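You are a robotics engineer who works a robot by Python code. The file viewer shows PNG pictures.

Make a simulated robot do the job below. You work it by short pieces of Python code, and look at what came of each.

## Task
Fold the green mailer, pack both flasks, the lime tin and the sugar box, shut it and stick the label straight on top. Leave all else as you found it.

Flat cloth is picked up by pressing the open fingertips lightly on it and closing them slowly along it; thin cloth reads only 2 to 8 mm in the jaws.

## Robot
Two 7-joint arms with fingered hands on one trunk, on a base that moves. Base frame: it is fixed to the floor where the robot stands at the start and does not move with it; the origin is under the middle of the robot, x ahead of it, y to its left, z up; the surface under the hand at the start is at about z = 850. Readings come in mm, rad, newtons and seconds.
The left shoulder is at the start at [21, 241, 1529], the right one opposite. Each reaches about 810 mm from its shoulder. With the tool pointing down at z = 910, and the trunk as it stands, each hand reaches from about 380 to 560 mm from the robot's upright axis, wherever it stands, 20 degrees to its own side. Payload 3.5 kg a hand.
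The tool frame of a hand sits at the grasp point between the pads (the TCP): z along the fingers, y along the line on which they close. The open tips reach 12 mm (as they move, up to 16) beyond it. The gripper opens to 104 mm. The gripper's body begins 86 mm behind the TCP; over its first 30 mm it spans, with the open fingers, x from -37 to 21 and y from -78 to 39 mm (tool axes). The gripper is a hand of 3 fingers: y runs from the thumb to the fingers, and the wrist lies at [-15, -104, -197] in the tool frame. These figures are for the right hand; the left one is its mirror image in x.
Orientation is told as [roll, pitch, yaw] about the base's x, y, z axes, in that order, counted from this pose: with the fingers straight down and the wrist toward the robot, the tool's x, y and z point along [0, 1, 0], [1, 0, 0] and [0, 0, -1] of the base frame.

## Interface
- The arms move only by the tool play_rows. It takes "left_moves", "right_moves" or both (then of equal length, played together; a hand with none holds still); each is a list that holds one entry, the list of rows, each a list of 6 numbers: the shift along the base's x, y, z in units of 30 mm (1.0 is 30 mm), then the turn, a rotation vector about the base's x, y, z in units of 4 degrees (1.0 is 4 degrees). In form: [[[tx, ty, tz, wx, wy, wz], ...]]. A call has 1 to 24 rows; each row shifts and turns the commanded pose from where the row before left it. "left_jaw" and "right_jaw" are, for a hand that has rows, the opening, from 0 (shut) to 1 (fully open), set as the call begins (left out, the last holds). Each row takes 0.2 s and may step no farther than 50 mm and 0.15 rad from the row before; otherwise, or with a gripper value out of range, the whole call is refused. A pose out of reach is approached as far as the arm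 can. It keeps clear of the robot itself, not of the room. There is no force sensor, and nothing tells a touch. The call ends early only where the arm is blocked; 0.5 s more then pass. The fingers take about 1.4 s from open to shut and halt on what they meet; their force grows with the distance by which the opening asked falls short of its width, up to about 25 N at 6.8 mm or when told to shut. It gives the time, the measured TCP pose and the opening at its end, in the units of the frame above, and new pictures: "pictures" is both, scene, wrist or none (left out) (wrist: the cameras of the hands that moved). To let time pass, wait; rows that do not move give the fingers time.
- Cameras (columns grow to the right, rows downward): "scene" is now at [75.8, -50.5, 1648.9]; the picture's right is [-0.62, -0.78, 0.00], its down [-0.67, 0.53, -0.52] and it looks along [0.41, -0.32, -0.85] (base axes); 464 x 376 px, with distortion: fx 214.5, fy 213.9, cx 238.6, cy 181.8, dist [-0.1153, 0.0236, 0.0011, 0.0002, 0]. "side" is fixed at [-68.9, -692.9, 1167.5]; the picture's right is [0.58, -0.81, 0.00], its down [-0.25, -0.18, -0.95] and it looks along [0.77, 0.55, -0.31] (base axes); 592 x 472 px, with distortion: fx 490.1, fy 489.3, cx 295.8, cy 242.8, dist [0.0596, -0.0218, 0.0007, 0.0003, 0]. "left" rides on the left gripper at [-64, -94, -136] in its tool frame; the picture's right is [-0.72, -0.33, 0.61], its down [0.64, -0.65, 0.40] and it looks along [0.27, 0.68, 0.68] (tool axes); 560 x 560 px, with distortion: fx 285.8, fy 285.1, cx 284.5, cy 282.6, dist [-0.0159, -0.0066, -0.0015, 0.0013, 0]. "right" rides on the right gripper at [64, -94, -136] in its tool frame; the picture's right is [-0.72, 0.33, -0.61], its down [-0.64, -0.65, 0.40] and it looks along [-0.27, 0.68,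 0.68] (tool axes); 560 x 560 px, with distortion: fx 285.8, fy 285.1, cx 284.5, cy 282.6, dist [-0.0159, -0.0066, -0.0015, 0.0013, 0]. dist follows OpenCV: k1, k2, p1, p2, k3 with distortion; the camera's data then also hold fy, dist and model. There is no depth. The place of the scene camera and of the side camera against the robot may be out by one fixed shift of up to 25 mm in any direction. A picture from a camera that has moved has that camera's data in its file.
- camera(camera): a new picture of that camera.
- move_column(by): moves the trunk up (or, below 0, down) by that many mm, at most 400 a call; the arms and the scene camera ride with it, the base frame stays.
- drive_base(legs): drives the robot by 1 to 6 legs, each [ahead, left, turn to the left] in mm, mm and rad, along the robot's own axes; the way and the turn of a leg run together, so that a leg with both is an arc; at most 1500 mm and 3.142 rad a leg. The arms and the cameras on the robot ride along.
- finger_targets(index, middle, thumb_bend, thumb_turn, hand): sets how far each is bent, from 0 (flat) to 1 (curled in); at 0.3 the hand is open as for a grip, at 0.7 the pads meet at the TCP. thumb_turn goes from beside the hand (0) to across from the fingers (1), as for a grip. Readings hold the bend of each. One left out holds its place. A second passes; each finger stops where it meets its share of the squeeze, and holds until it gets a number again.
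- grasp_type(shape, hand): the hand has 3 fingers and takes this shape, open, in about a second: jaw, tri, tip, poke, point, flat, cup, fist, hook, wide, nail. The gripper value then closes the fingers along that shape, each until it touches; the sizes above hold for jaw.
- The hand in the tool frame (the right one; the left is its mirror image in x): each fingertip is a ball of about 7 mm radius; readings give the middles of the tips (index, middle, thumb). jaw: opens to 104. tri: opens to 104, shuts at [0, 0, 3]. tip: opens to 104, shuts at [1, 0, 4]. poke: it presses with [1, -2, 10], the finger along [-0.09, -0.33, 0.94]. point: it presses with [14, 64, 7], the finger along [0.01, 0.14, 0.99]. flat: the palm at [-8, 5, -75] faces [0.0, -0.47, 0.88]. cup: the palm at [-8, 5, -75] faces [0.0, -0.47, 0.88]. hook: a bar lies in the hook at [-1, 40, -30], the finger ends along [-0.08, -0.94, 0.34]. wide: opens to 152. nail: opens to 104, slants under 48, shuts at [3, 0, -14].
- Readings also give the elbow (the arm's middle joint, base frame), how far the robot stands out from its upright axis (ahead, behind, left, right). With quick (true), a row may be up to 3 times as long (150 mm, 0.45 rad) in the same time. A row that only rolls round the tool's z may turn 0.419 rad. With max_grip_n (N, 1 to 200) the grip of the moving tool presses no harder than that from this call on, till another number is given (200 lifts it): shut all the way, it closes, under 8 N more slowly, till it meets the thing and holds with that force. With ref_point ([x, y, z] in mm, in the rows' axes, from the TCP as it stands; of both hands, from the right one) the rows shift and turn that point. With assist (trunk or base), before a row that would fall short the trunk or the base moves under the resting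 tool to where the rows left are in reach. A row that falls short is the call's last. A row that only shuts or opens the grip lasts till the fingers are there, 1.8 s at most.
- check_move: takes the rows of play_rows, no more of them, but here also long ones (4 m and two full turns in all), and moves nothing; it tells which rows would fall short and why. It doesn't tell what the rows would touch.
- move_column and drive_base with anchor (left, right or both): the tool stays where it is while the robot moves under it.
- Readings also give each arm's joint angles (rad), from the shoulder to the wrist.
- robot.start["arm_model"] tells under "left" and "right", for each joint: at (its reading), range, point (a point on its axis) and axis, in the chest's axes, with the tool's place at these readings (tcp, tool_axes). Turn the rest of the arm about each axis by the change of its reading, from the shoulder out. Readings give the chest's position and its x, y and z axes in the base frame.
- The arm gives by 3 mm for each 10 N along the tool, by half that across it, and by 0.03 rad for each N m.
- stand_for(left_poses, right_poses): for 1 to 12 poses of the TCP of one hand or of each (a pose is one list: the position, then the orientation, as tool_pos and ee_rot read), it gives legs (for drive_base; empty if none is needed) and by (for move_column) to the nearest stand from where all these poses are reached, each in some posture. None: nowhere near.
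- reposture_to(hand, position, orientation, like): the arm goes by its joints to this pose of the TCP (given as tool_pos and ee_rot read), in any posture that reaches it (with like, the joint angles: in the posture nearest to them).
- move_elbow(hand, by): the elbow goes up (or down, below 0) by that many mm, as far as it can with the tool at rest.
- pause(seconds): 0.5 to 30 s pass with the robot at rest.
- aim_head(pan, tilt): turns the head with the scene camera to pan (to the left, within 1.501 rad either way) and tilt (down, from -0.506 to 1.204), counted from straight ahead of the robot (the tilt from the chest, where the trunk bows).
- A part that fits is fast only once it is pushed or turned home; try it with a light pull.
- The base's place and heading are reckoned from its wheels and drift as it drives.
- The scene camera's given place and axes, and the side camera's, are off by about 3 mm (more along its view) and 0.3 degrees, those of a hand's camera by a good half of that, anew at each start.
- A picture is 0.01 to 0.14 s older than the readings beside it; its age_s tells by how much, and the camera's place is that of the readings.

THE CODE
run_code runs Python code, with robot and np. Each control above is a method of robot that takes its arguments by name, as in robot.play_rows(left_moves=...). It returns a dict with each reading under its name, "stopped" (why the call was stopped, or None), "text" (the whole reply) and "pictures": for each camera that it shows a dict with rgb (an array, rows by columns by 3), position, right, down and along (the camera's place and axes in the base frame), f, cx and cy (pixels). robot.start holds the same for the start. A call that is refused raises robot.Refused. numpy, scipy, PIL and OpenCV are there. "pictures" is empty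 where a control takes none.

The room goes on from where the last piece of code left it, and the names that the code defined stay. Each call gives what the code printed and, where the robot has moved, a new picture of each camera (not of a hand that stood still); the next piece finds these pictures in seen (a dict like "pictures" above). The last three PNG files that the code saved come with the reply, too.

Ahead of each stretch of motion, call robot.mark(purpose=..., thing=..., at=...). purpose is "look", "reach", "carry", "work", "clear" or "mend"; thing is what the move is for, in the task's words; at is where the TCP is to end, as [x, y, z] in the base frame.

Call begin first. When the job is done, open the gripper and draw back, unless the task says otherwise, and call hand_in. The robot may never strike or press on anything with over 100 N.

Request:
begin()

```text
The code runs in /workdir/runs/start0.
t: 0.0
left_tool_pos: [278.1, -55.4, 1058.9]
left_ee_rot: [-0.001, -0.001, 0.001]
left_width: 103.7
left_shape: jaw
left_bend: [0.3, 0.3, 0.3, 0.97]
left_fingertips: [[-5.7, 57.7, 3.4], [10.9, 58.8, 3.8], [-0.2, -59.1, 2.0]]
left_joint angles: [0.229, 0.049, -1.281, 1.731, -0.389, -1.559, 1.264]
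left_elbow: [98.4, 228.0, 1235.2]
right_tool_pos: [391.2, -417.0, 1009.1]
right_ee_rot: [-0.001, 0.0, -0.001]
right_width: 103.7
right_shape: jaw
right_bend: [0.3, 0.3, 0.3, 0.97]
right_fingertips: [[6.1, 57.9, 2.6], [-10.2, 59.5, 4.5], [-0.2, -59.5, 1.8]]
right_joint angles: [-0.117, 0.476, 0.124, 1.522, 0.597, -0.826, -0.18]
right_elbow: [15.6, -382.3, 1257.4]
trunk travel left (down, up): [-623.0, 131.0]
robot x, y, heading: [1.5, 1.6, 0.001]
stands out: [468.0, 240.0, 302.0, 473.0]
chest position: [1.4, 0.1, 1529.0]
chest axes: [[1.0, 0.0, -0.0037], [0.0, 1.0, 0.0], [0.0037, 0.0, 1.0]]
head pan, tilt: [-0.668, 1.019]
at 0 s; pictures: scene, right, left, side
```

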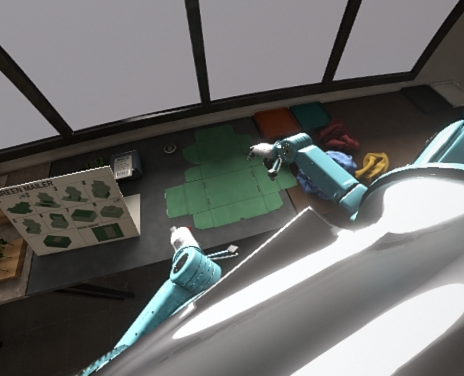

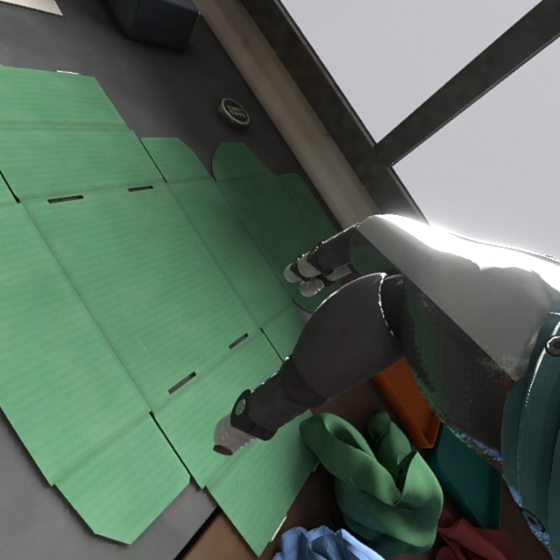

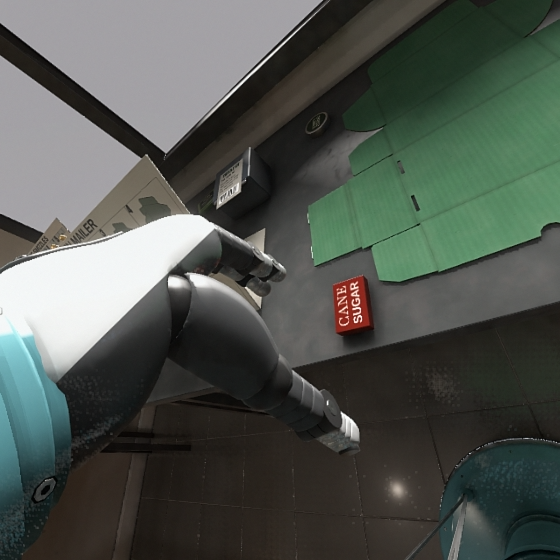

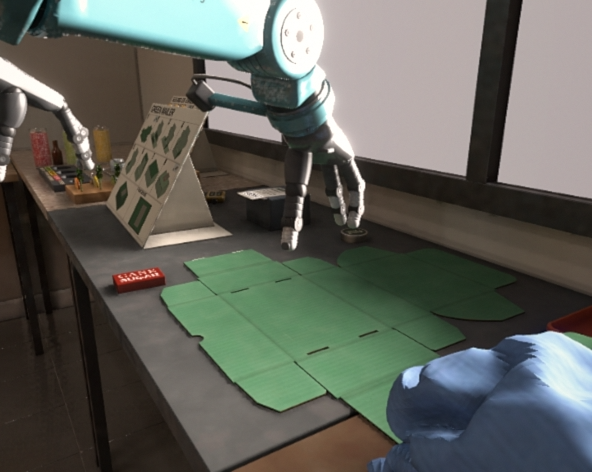

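```python
import cv2, json
from PIL import Image
print(robot.start.keys())
print(robot.start['pictures'].keys())
for k,p in robot.start['pictures'].items():
    print(k,{a:(b if a!='rgb' else b.shape) for a,b in p.items()})
print(robot.start['arm_model'])
def up(p,name,box=None,s=3):
    im=p['rgb'] if isinstance(p,dict) else p
    if box: im=im[box[1]:box[3],box[0]:box[2]]
    im=cv2.resize(im,None,fx=s,fy=s,interpolation=cv2.INTER_CUBIC)
    Image.fromarray(im).save(name)
P=robot.start['pictures']
up(P['scene'],'a.png',(0,80,330,300),4)
up(P['side'],'b.png',(0,80,400,330),3)
up(P['left'],'c.png',(150,0,560,360),3)
```

```text
dict_keys(['stopped', 'text', 't', 'left_tool_pos', 'left_ee_rot', 'left_width', 'left_shape', 'left_bend', 'left_fingertips', 'left_joint angles', 'left_elbow', 'right_tool_pos', 'right_ee_rot', 'right_width', 'right_shape', 'right_bend', 'right_fingertips', 'right_joint angles', 'right_elbow', 'trunk travel left (down, up)', 'robot x, y, heading', 'stands out', 'chest position', 'chest axes', 'head pan, tilt', 'pictures', 'arm_model'])
dict_keys(['scene', 'right', 'left', 'side'])
scene {'position': array([  75.8,  -50.5, 1648.9]), 'right': array([-0.6196, -0.7849,  0.    ]), 'down': array([-0.6686,  0.5277, -0.5239]), 'along': array([ 0.4113, -0.3246, -0.8518]), 'f': 214.5, 'cx': 238.6, 'cy': 181.8, 'fy': 213.9, 'dist': array([-0.1153,  0.0236,  0.0011,  0.0002,  0.    ]), 'model': 'radial', 'age_s': 0.083, 'rgb': (376, 464, 3)}
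right {'position': array([ 297.4, -352.9, 1143.5]), 'right': array([ 0.3266, -0.7183,  0.6144]), 'down': array([-0.6521, -0.6418, -0.4037]), 'along': array([ 0.6842, -0.2688, -0.6779]), 'f': 285.8, 'cx': 284.5, 'cy': 282.6, 'fy': 285.1, 'dist': array([-0.0159, -0.0066, -0.0015,  0.0013,  0.    ]), 'model': 'radial', 'age_s': 0.075, 'rgb': (560, 560, 3)}
left {'position': array([ 184.7, -119.9, 1194.5]), 'right': array([-0.3261, -0.7187, -0.6141]), 'down': array([-0.653 ,  0.641 , -0.4034]), 'along': array([ 0.6836,  0.2694, -0.6783]), 'f': 285.8, 'cx': 284.5, 'cy': 282.6, 'fy': 285.1, 'dist': array([-0.0159, -0.0066, -0.0015,  0.0013,  0.    ]), 'model': 'radial', 'age_s': 0.072, 'rgb': (560, 560, 3)}
side {'position': array([ -68.9, -692.9, 1167.5]), 'right': array([ 0.5818, -0.8133,  0.    ]), 'down': array([-0.2532, -0.1811, -0.9503]), 'along': array([ 0.7729,  0.5529, -0.3113]), 'f': 490.1, 'cx': 295.8, 'cy': 242.8, 'fy': 489.3, 'dist': array([ 0.0596, -0.0218,  0.0007,  0.0003,  0.    ]), 'model': 'radial', 'age_s': 0.078, 'rgb': (472, 592, 3)}
{'left': {'at': [0.22794, 0.04939, -1.2816, 1.73067, -0.38868, -1.55806, 1.26292], 'range': [[-1.15192, 2.96706], [-0.40143, 2.56563], [-2.56563, 2.56563], [0.03491, 2.51327], [-2.86234, 2.86234], [-2.00713, 2.00713], [-3.00197, 3.00197]], 'point': [[20.0, 173.5, 0.0], [20.0, 240.5, 0.0], [40.4, 245.0, -88.0], [96.4, 227.9, -292.9], [126.3, 140.0, -305.0], [173.4, -40.4, -272.3], [206.6, -40.4, -316.1]], 'axis': [[0.0, -1.0, 0.0], [0.9741, 0.0, 0.226], [-0.2257, -0.0494, 0.9729], [-0.9305, -0.2848, -0.2303], [-0.2489, 0.9529, -0.173], [-0.7592, -0.3029, -0.5761], [-0.6045, 0.0001, 0.7966]], 'slides': [False, False, False, False, False, False, False], 'tcp': [278.5, -55.5, -469.1], 'tool_axes': [[0.0002, 1.0, 0.0001], [1.0, -0.0002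, 0.0034], [0.0034, 0.0001, -1.0]]}, 'right': {'at': [-0.11764, 0.47647, 0.12444, 1.52263, 0.59638, -0.82624, -0.18047], 'range': [[-1.15192, 2.96706], [-0.40143, 2.56563], [-2.56563, 2.56563], [0.03491, 2.51327], [-2.86234, 2.86234], [-2.00713, 2.00713], [-3.00197, 3.00197]], 'point': [[20.0, -173.5, 0.0], [20.0, -240.5, 0.0], [10.6, -282.0, -79.8], [17.0, -382.0, -267.9], [100.5, -406.8, -302.2], [287.2, -431.9, -321.6], [320.4, -431.9, -365.4]], 'axis': [[0.0, -1.0, 0.0], [-0.9931, 0.0, 0.1174], [-0.1043, -0.4587, -0.8825], [-0.0699, -0.8817, 0.4666], [0.9859, -0.1323, -0.1023], [-0.1432, -0.9839, -0.1074], [0.6046, -0.001, -0.7965]], 'slides': [False, False, False, False, False, False, False], 'tcp': [392.3, -417.0, -518.5], 'tool_axes': [[0.0002, 1.0, -0.0011], [1.0, -0.0002, 0.0035], [0.0035, -0.0011, -1.0]]}}
at 0 s; pictures: a.png, b.png, c.png
```

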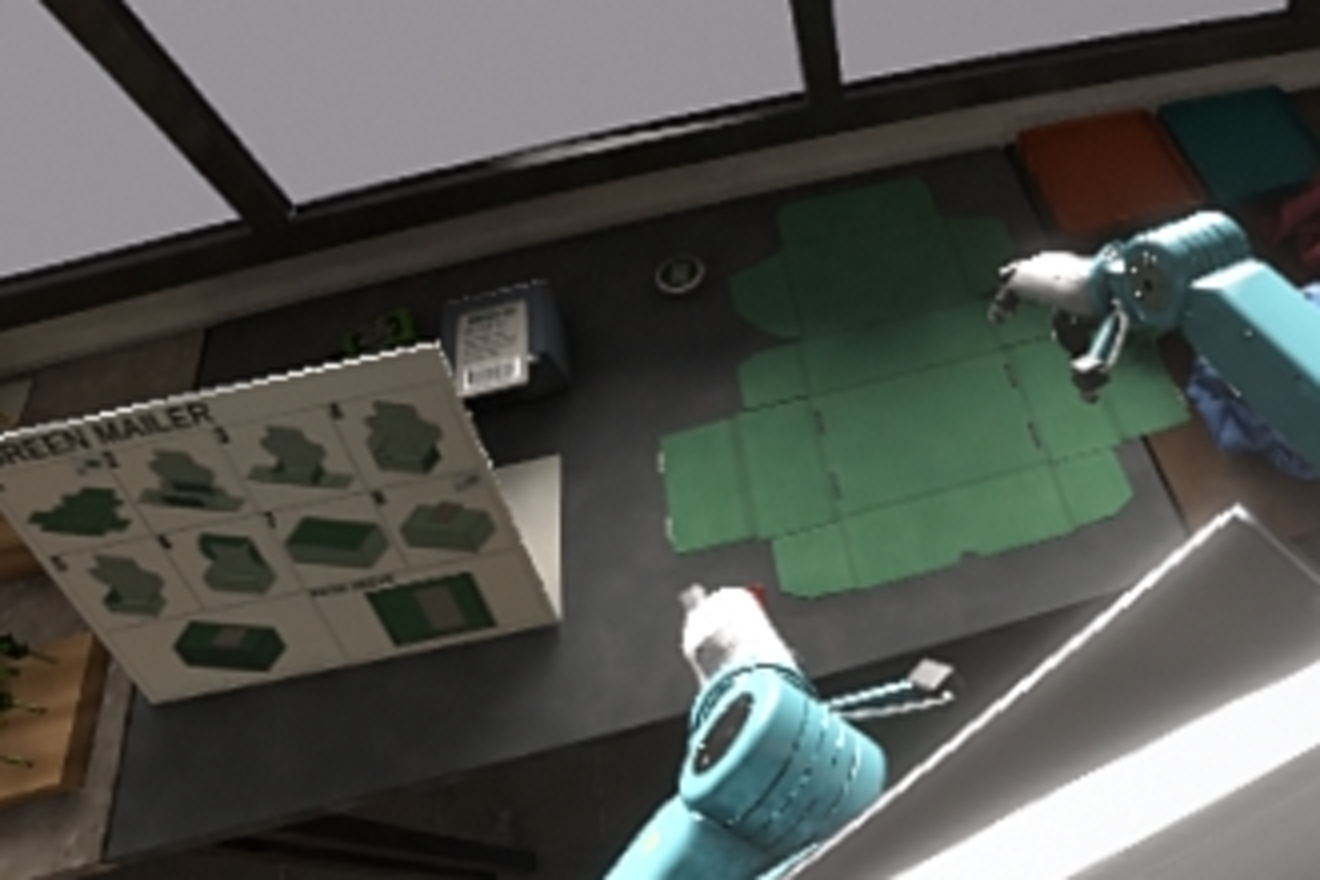

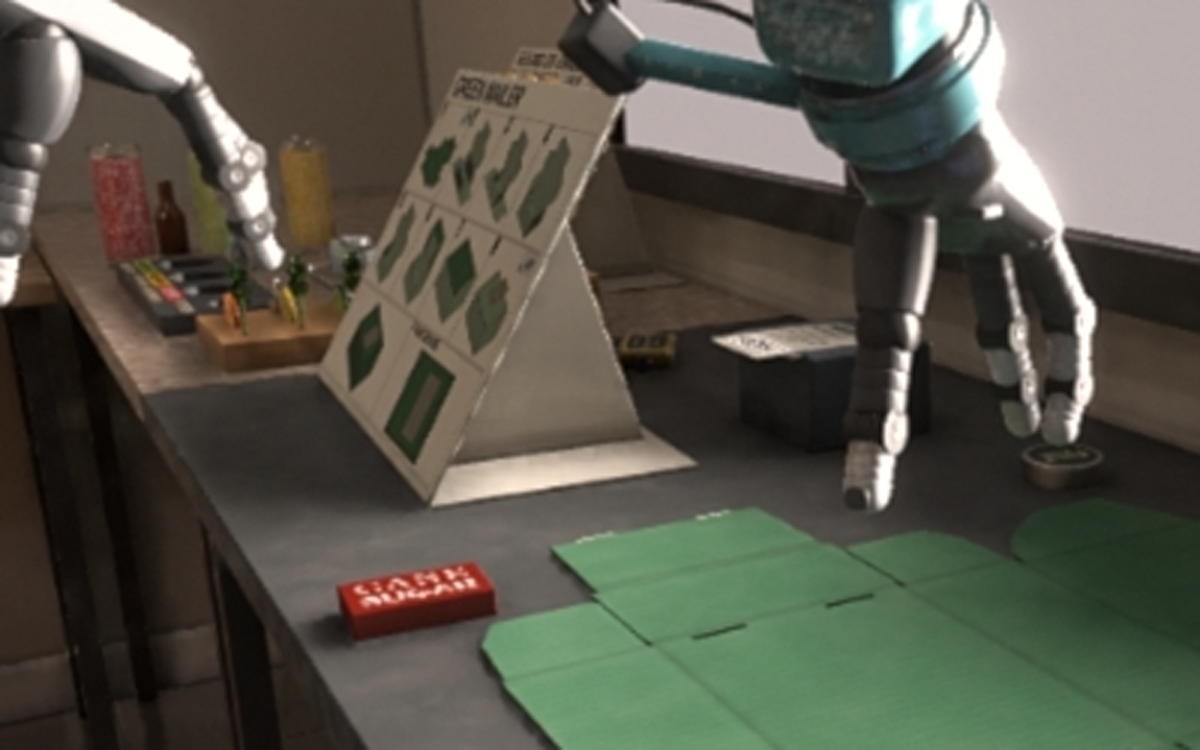

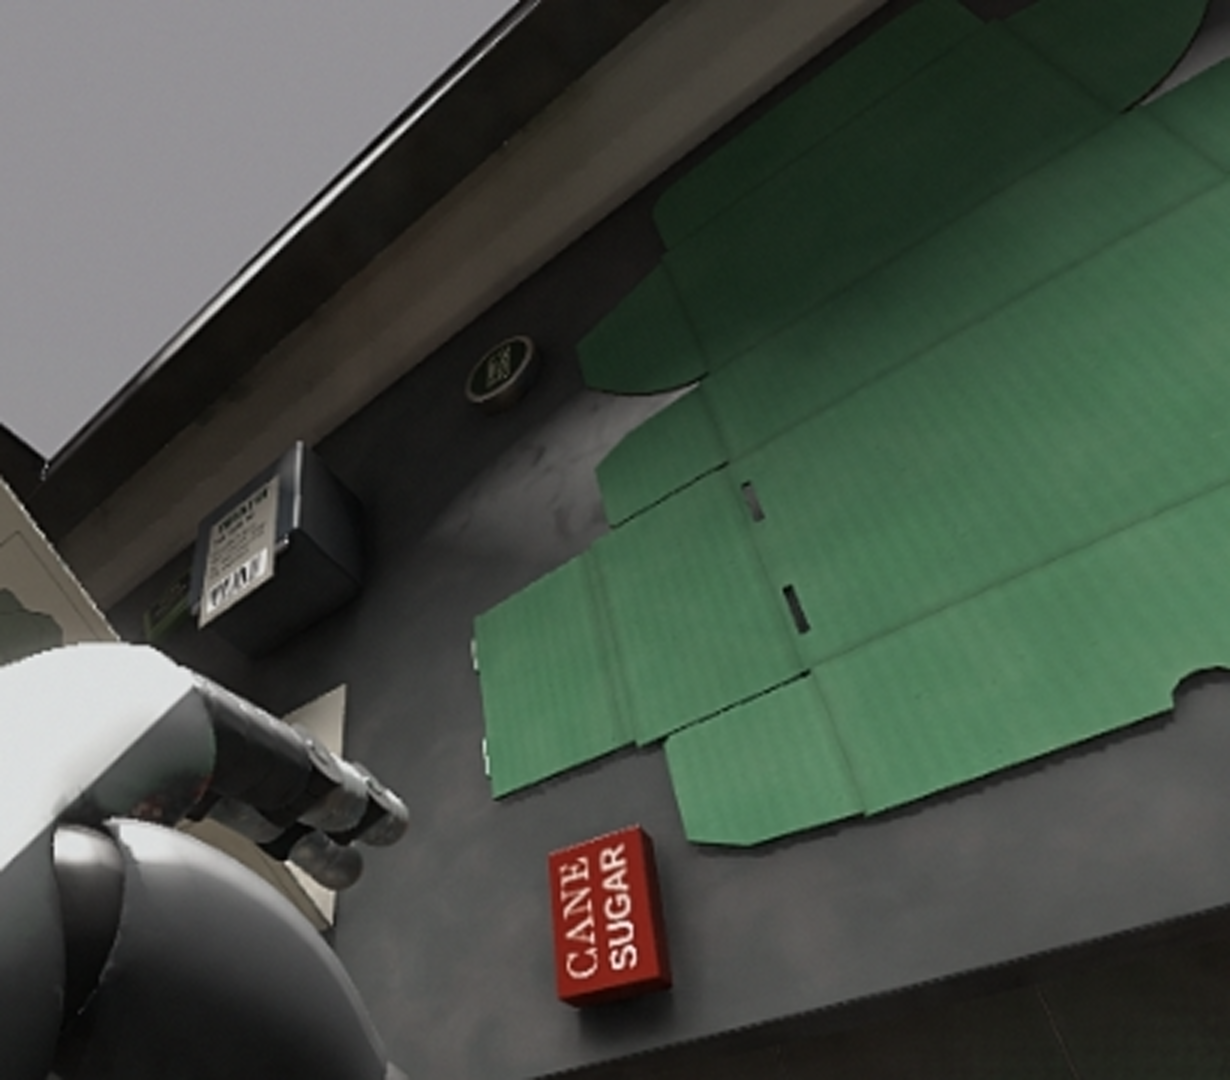

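```python
def proj(p,X):
    X=np.atleast_2d(np.array(X,float)); d=X-np.array(p['position'])
    x=d@np.array(p['right']); y=d@np.array(p['down']); z=d@np.array(p['along'])
    z=np.where(z<1e-3,1e-3,z)
    x=x/z;y=y/z;k1,k2,p1,p2,k3=p['dist'];r2=x*x+y*y
    bad=r2>3.0
    f=1+k1*r2+k2*r2*r2+k3*r2**3
    xd=x*f+2*p1*x*y+p2*(r2+2*x*x); yd=y*f+p1*(r2+2*y*y)+2*p2*x*y
    o=np.stack([p['f']*xd+p['cx'],p['fy']*yd+p['cy']],-1); o[bad]=-1e4
    return o
def ray(p,u,v):
    K=np.array([[p['f'],0,p['cx']],[0,p['fy'],p['cy']],[0,0,1.]])
    n=cv2.undistortPointsIter(np.array([[[u,v]]],float),K,np.array(p['dist'],float),None,None,(3,50,1e-9))[0,0]
    d=n[0]*np.array(p['right'])+n[1]*np.array(p['down'])+np.array(p['along'])
    return np.array(p['position'],float),d/np.linalg.norm(d)
def hit(p,u,v,z=850):
    o,d=ray(p,u,v); return o+d*(z-o[2])/d[2]
def tri(*obs):
    A=np.zeros((3,3));b=np.zeros(3);R=[]
    for p,u,v in obs:
        o,d=ray(p,u,v);M=np.eye(3)-np.outer(d,d);A+=M;b+=M@o;R.append((o,M))
    X=np.linalg.solve(A,b)
    return X,[round(float(np.linalg.norm(M@(X-o))),1) for o,M in R]
def top(p,x0,x1,y0,y1,z=850,s=1.0,grid=100,gain=1.0):
    xs=np.arange(x1,x0,-1/s);ys=np.arange(y1,y0,-1/s)
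    XX,YY=np.meshgrid(xs,ys,indexing='ij')
    uv=proj(p,np.stack([XX.ravel(),YY.ravel(),np.full(XX.size,z)],-1)).reshape(XX.shape+(2,)).astype(np.float32)
    im=cv2.remap(p['rgb'],uv[...,0],uv[...,1],cv2.INTER_CUBIC)
    im=(255*(im/255.)**(1/gain)).astype(np.uint8).copy()
    if grid:
        for x in np.arange(np.ceil(x0/grid)*grid,x1,grid):
            r=int((x1-x)*s);cv2.line(im,(0,r),(12,r),(255,255,0),1);cv2.putText(im,str(int(x)),(14,r+4),0,0.4,(255,255,0),1)
            for y in np.arange(np.ceil(y0/grid)*grid,y1,grid):
                c=int((y1-y)*s);cv2.drawMarker(im,(c,r),(255,255,0),cv2.MARKER_CROSS,7,1)
        for y in np.arange(np.ceil(y0/grid)*grid,y1,grid):
            c=int((y1-y)*s);cv2.putText(im,str(int(y)),(c-15,12),0,0.4,(255,255,0),1)
    return im
def save(im,n): Image.fromarray(im).save(n)
save(top(P['scene'],0,1100,-900,700,850,0.9,gain=1.5),'a.png')
save(top(P['left'],100,950,-800,300,850,1.2,gain=1.5),'b.png')
save(top(P['right'],100,950,-800,300,850,1.2,gain=1.5),'c.png')
```

```text
at 0 s; pictures: a.png, b.png, c.png
```

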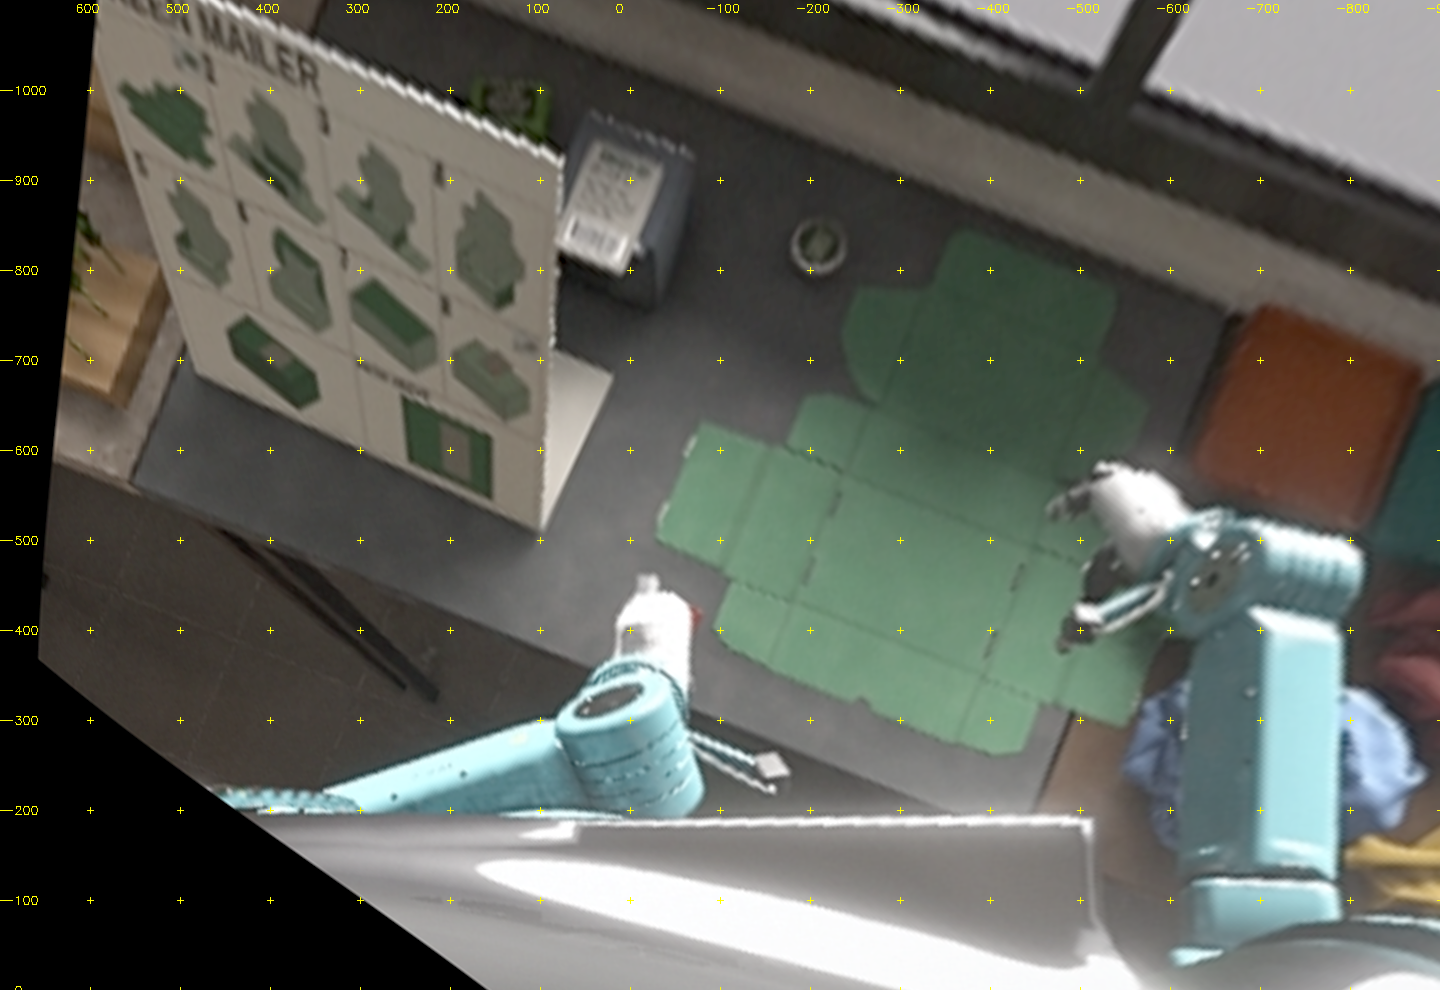

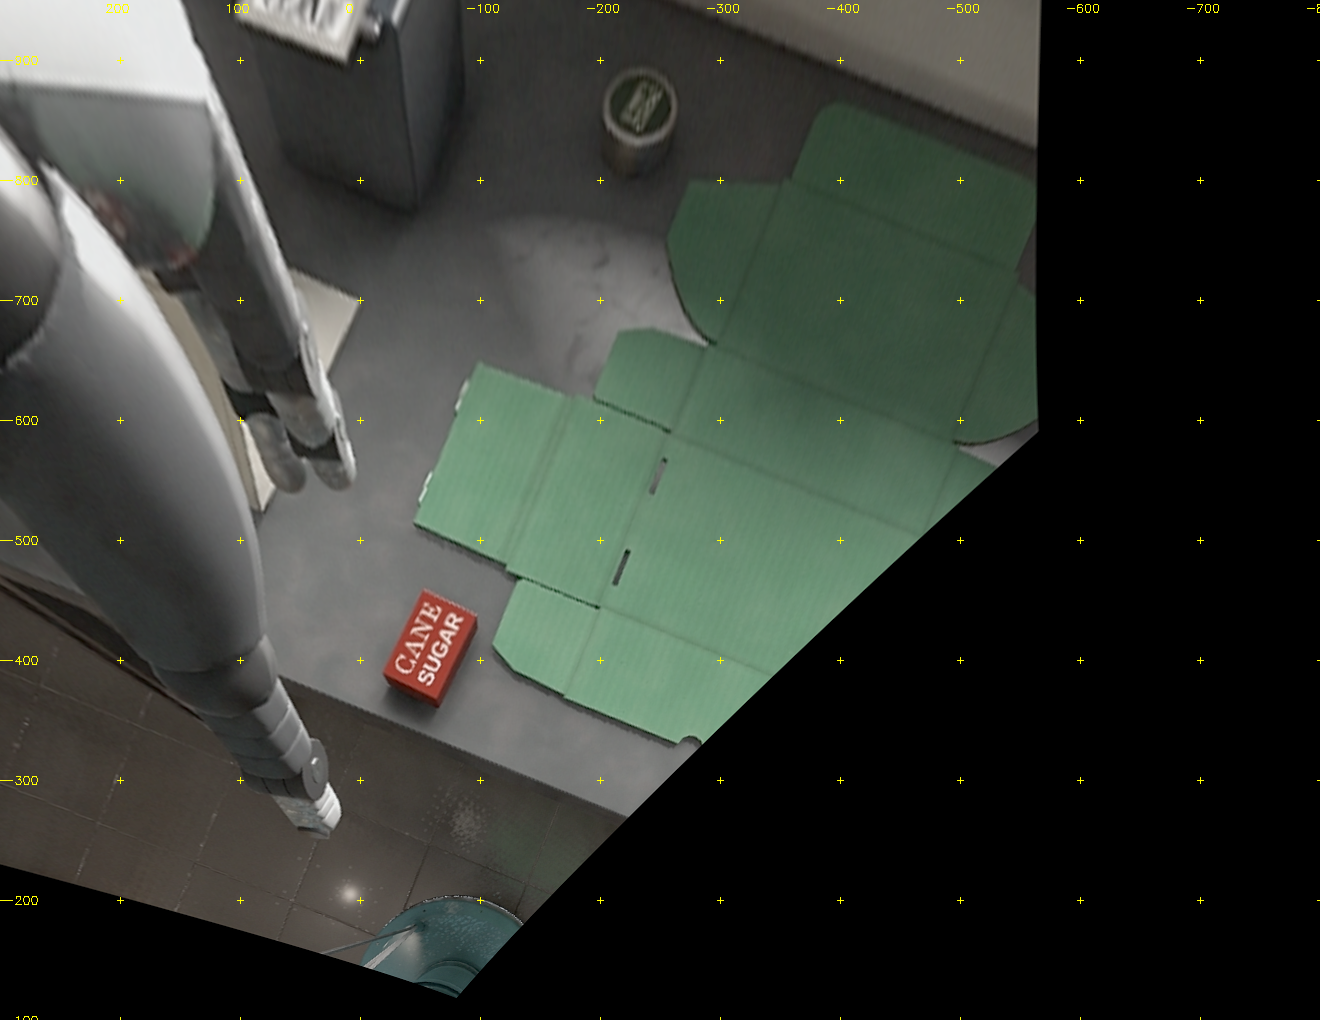

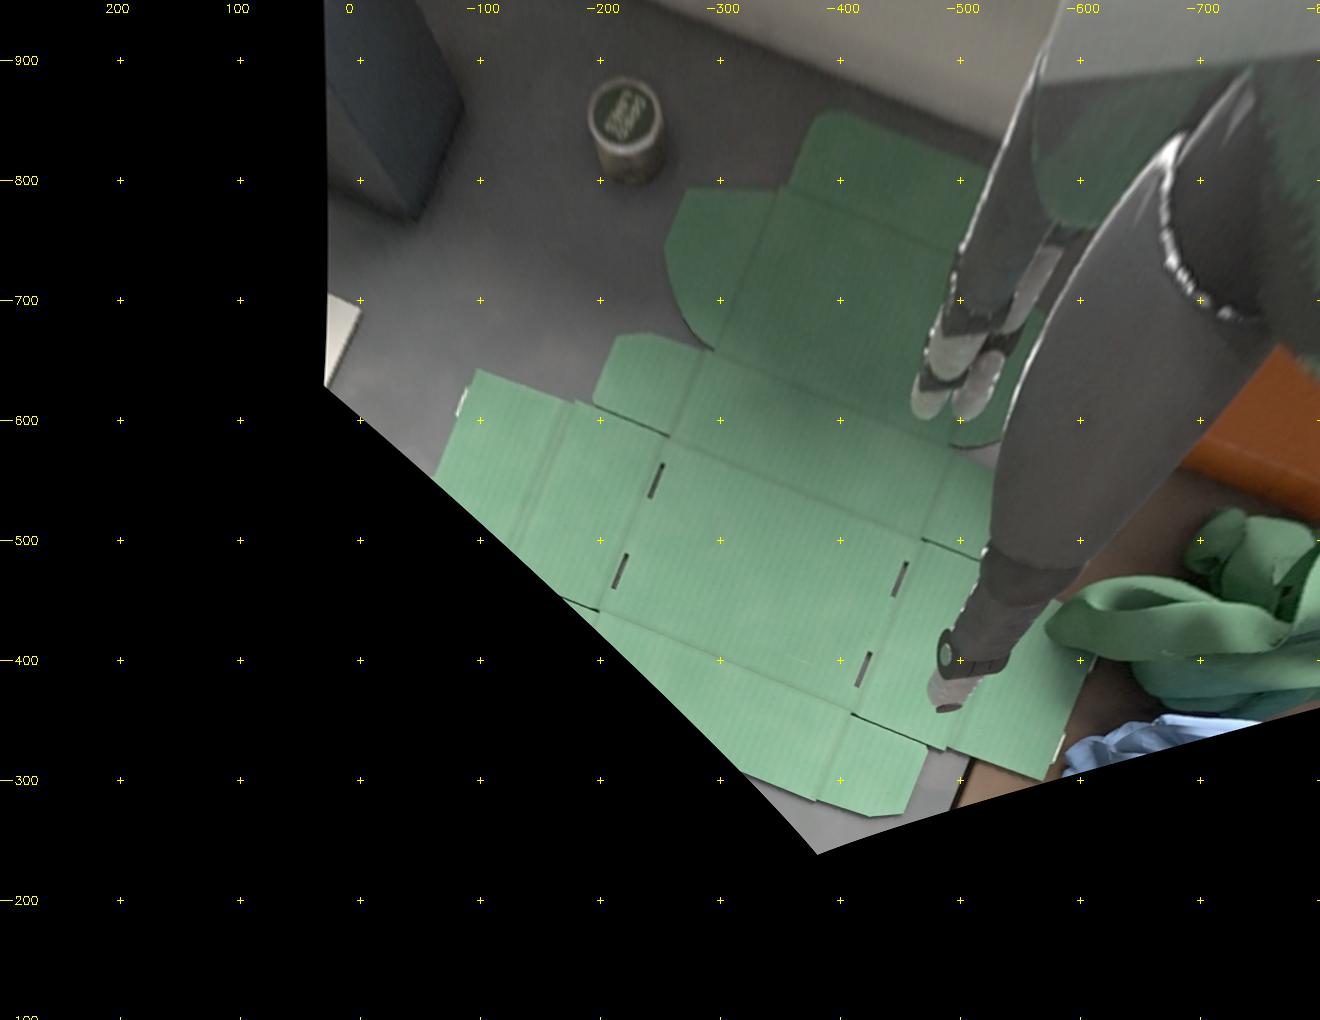

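```python
robot.mark(purpose="look",thing="flasks and instruction card",at=[278,-55,1059])
r=robot.aim_head(pan=0.25,tilt=0.75)
print(r['text'])
S1=r['pictures']['scene']
g=lambda im,ga:(255*(im/255.)**(1/ga)).astype(np.uint8)
up(g(S1['rgb'],1.4),'a.png',None,3)
up(g(S1['rgb'],1.4),'b.png',(130,90,350,260),6)
```

```text
t: 1.6
left_tool_pos: [278.1, -55.4, 1058.9]
left_ee_rot: [-0.001, -0.001, 0.001]
left_width: 103.7
left_shape: jaw
left_bend: [0.3, 0.3, 0.3, 0.97]
left_fingertips: [[-5.7, 57.7, 3.4], [10.9, 58.8, 3.8], [-0.2, -59.1, 2.0]]
left_joint angles: [0.229, 0.049, -1.281, 1.731, -0.389, -1.559, 1.264]
left_elbow: [98.4, 228.0, 1235.2]
right_tool_pos: [391.2, -417.0, 1009.1]
right_ee_rot: [-0.001, 0.0, -0.001]
right_width: 103.7
right_shape: jaw
right_bend: [0.3, 0.3, 0.3, 0.97]
right_fingertips: [[6.1, 57.9, 2.6], [-10.2, 59.5, 4.5], [-0.2, -59.5, 1.8]]
right_joint angles: [-0.117, 0.476, 0.124, 1.522, 0.597, -0.826, -0.18]
right_elbow: [15.6, -382.3, 1257.4]
trunk travel left (down, up): [-623.0, 131.0]
robot x, y, heading: [1.5, 1.6, 0.001]
stands out: [468.0, 240.0, 302.0, 473.0]
chest position: [1.4, 0.1, 1529.0]
chest axes: [[1.0, 0.0, -0.0037], [0.0, 1.0, 0.0], [0.0037, 0.0, 1.0]]
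head pan, tilt: [0.25, 0.75]
at 2 s; pictures: scene, side, a.png, b.png
```

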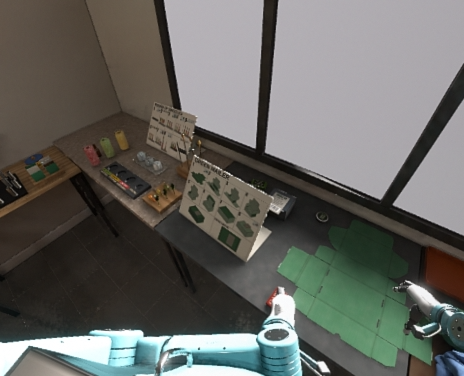

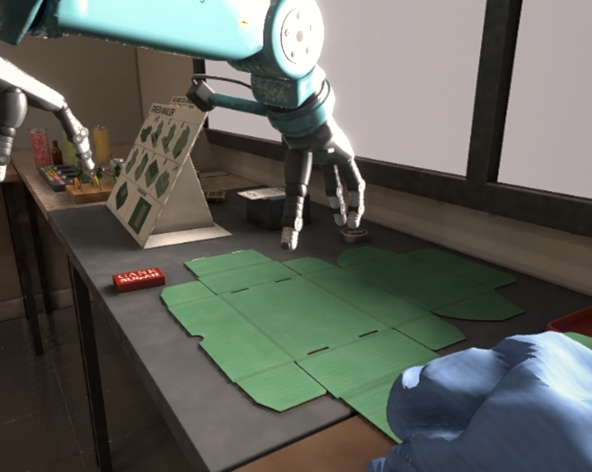

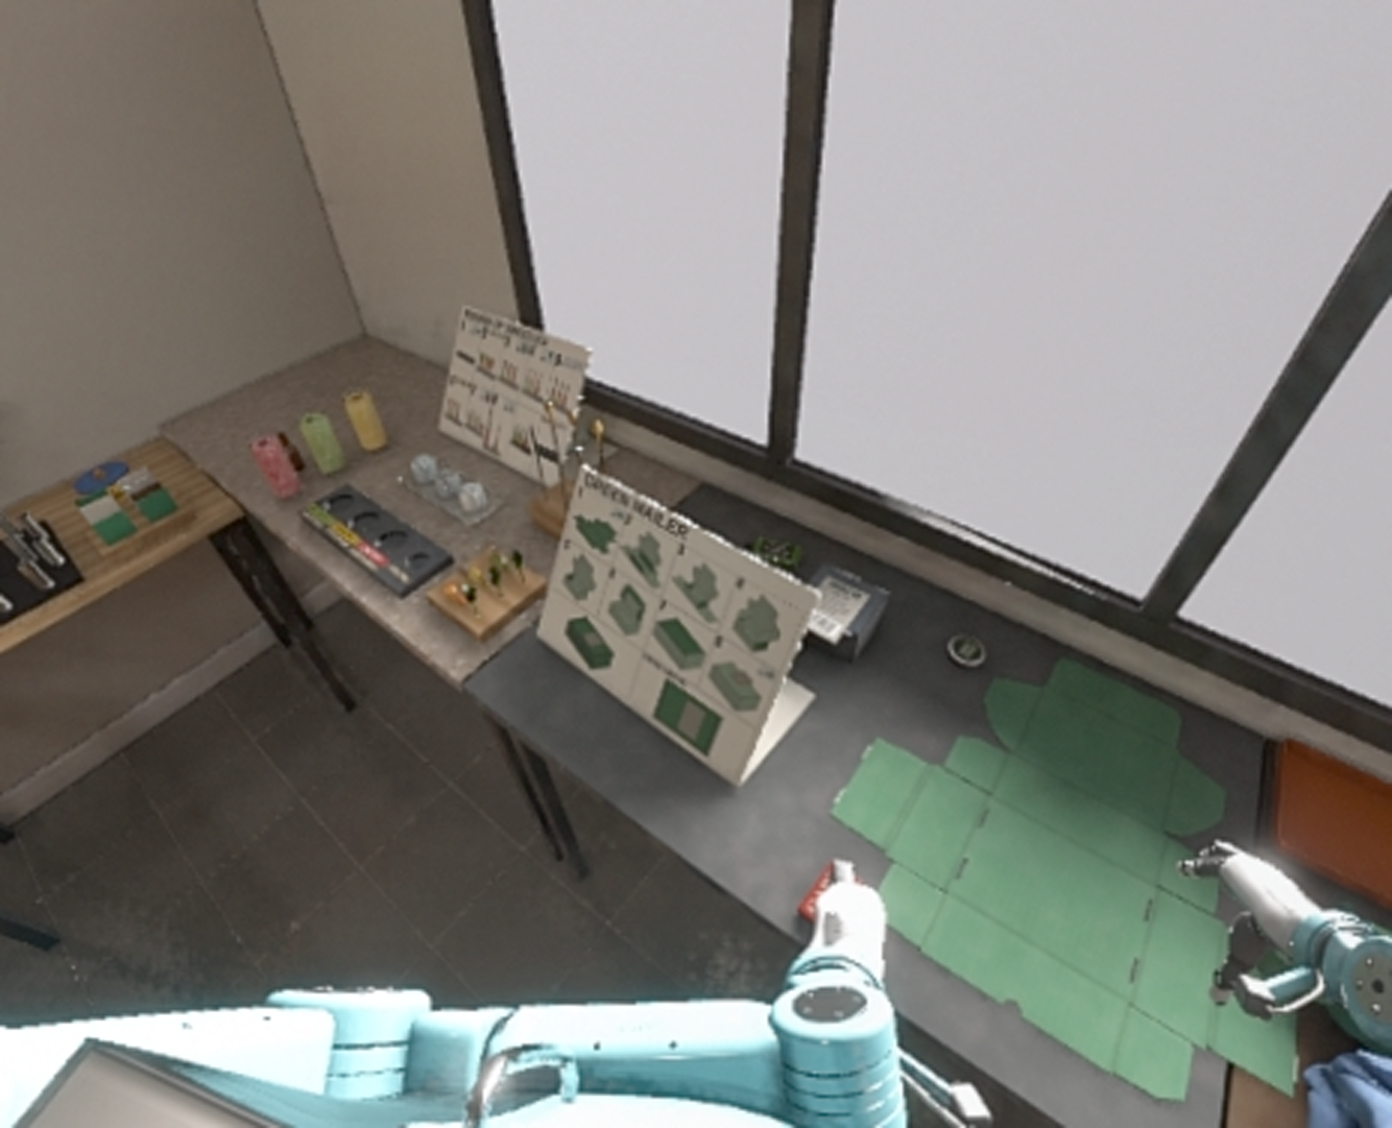

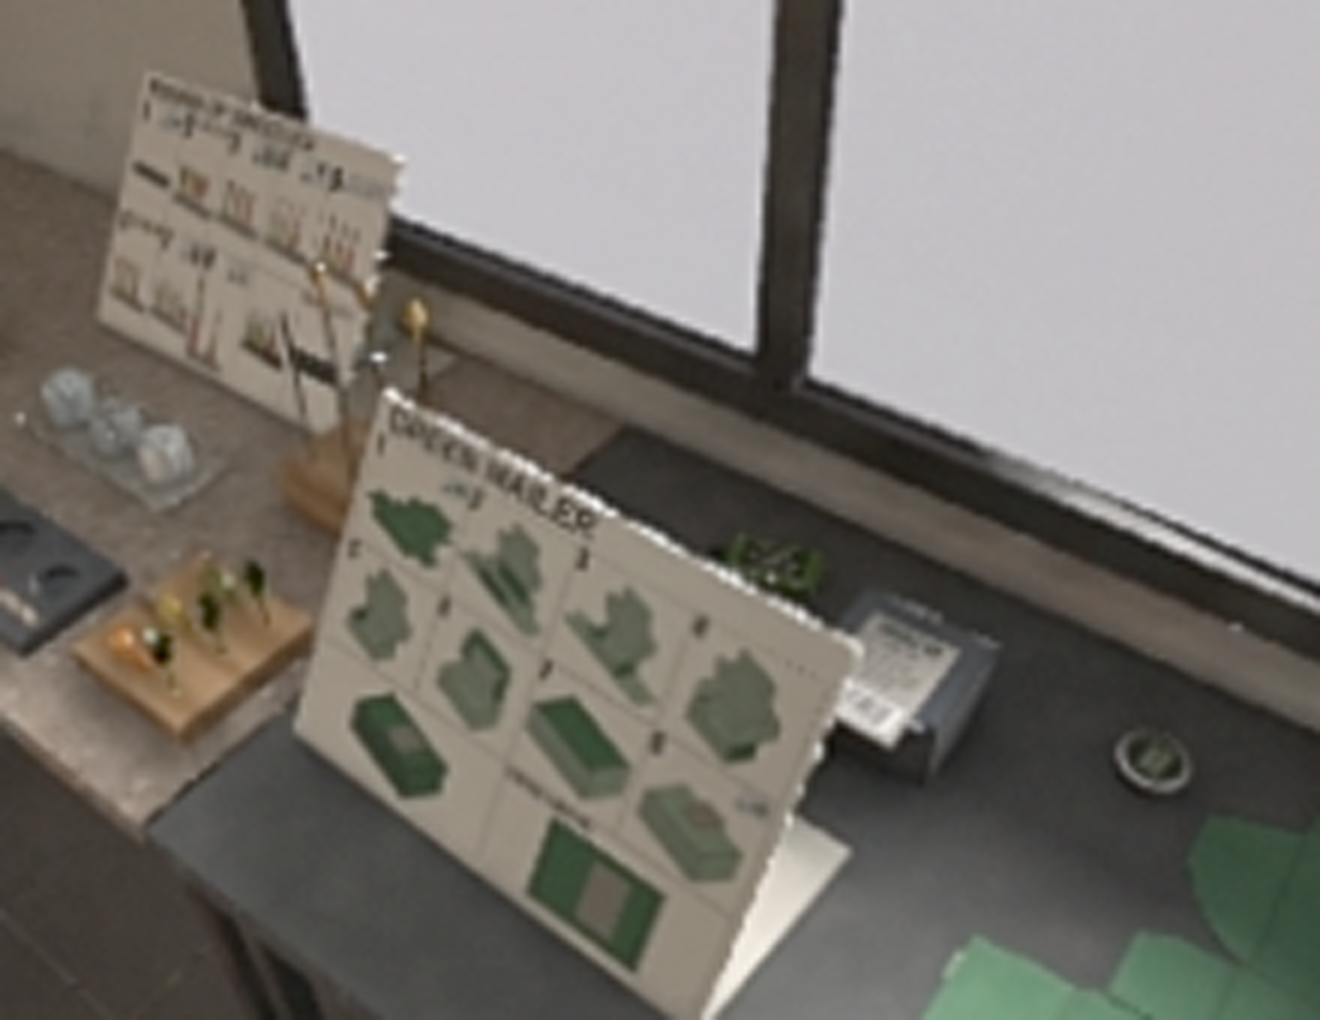

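```python
def zoom(p,box,s,name,ga=1.3,pts=None,step=10):
    im=p['rgb'][box[1]:box[3],box[0]:box[2]]
    im=cv2.resize(g(im,ga),None,fx=s,fy=s,interpolation=cv2.INTER_CUBIC).copy()
    for u in range(-(-box[0]//step)*step,box[2],step):
        c=int((u-box[0]+.5)*s);cv2.line(im,(c,0),(c,6),(255,255,0),1)
        if u%(2*step)==0: cv2.putText(im,str(u),(c-12,18),0,0.4,(255,255,0),1)
    for v in range(-(-box[1]//step)*step,box[3],step):
        c=int((v-box[1]+.5)*s);cv2.line(im,(0,c),(6,c),(255,255,0),1)
        if v%(2*step)==0: cv2.putText(im,str(v),(8,c+4),0,0.4,(255,255,0),1)
    if pts is not None:
        for q in proj(p,pts):
            cv2.circle(im,(int((q[0]-box[0]+.5)*s),int((q[1]-box[1]+.5)*s)),3,(255,0,255),1)
    if name: save(im,name)
    return im
sd=[robot.camera(camera='side')['pictures']['side'] for i in range(6)]
SD=dict(sd[0]); SD['rgb']=np.mean([s['rgb'] for s in sd],0).astype(np.uint8)
zoom(SD,(150,230,350,430),6,'a.png')
zoom(SD,(320,215,540,450),5,'b.png')
zoom(SD,(180,160,380,260),7,'c.png',1.8)
```

```text
at 2 s; pictures: a.png, b.png, c.png
```

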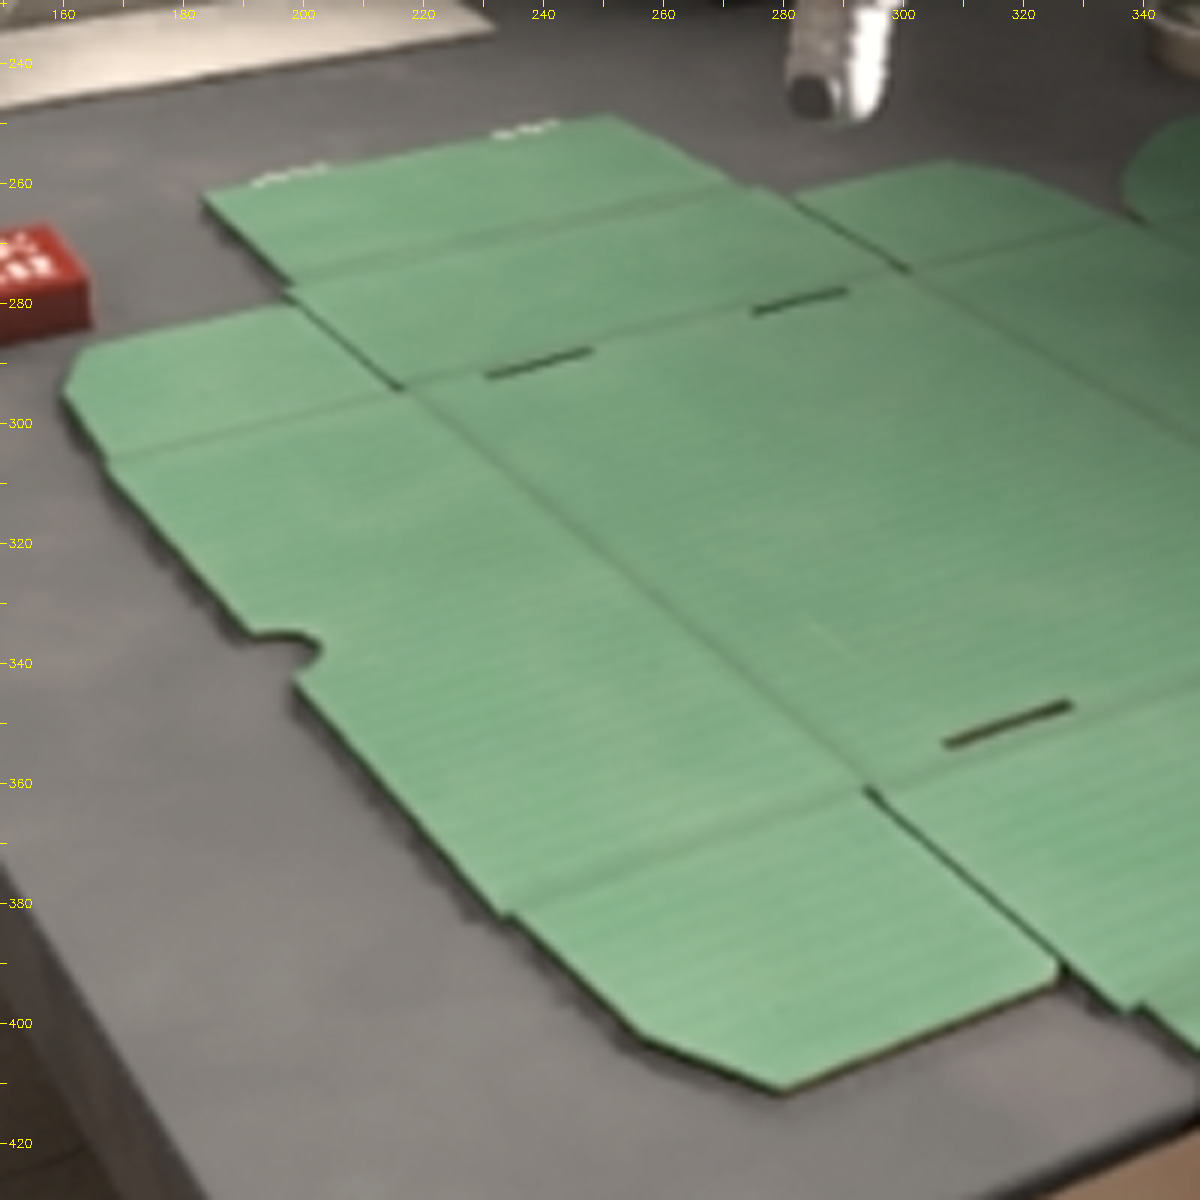

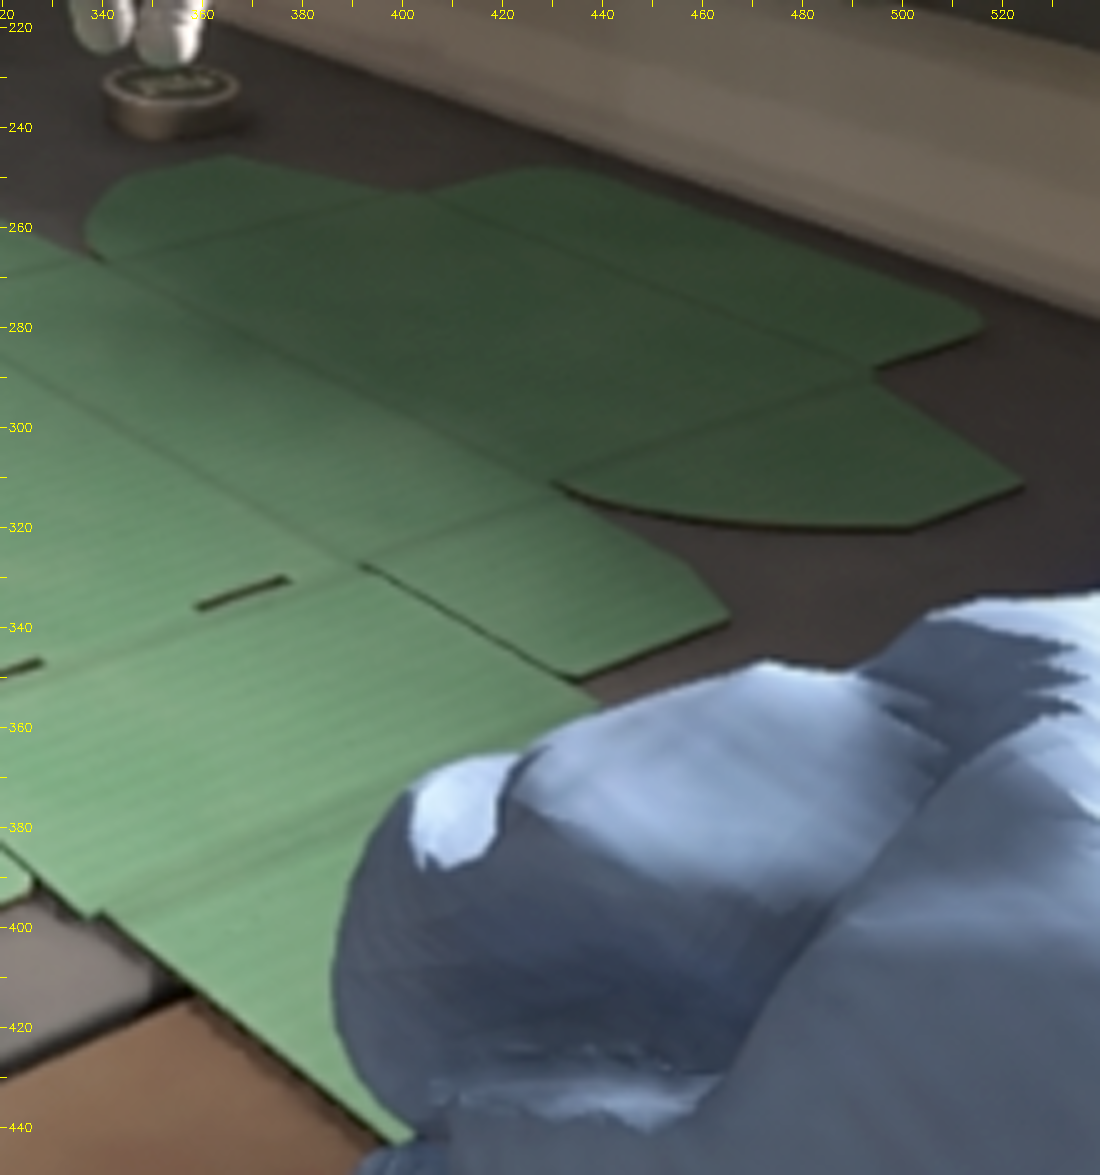

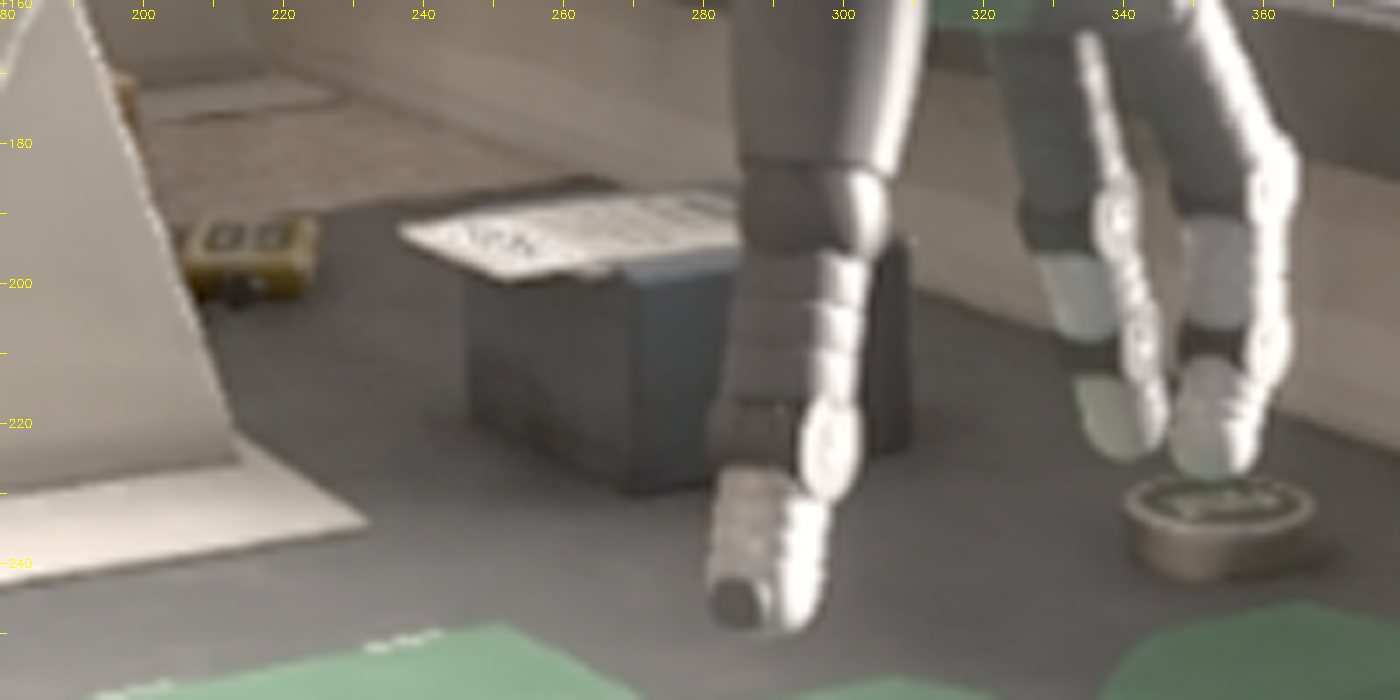

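```python
def avg(cam,n=5):
    L=[robot.camera(camera=cam)['pictures'][cam] for i in range(n)]
    p=dict(L[-1]); p['rgb']=np.mean([s['rgb'] for s in L],0).round().astype(np.uint8); return p
L0=avg('left');R0=avg('right')
zoom(L0,(295,90,475,300),6,'a.png')
zoom(R0,(0,50,260,260),5,'b.png')
zoom(R0,(40,300,320,560),4,'c.png')
```

```text
at 2 s; pictures: a.png, b.png, c.png
```

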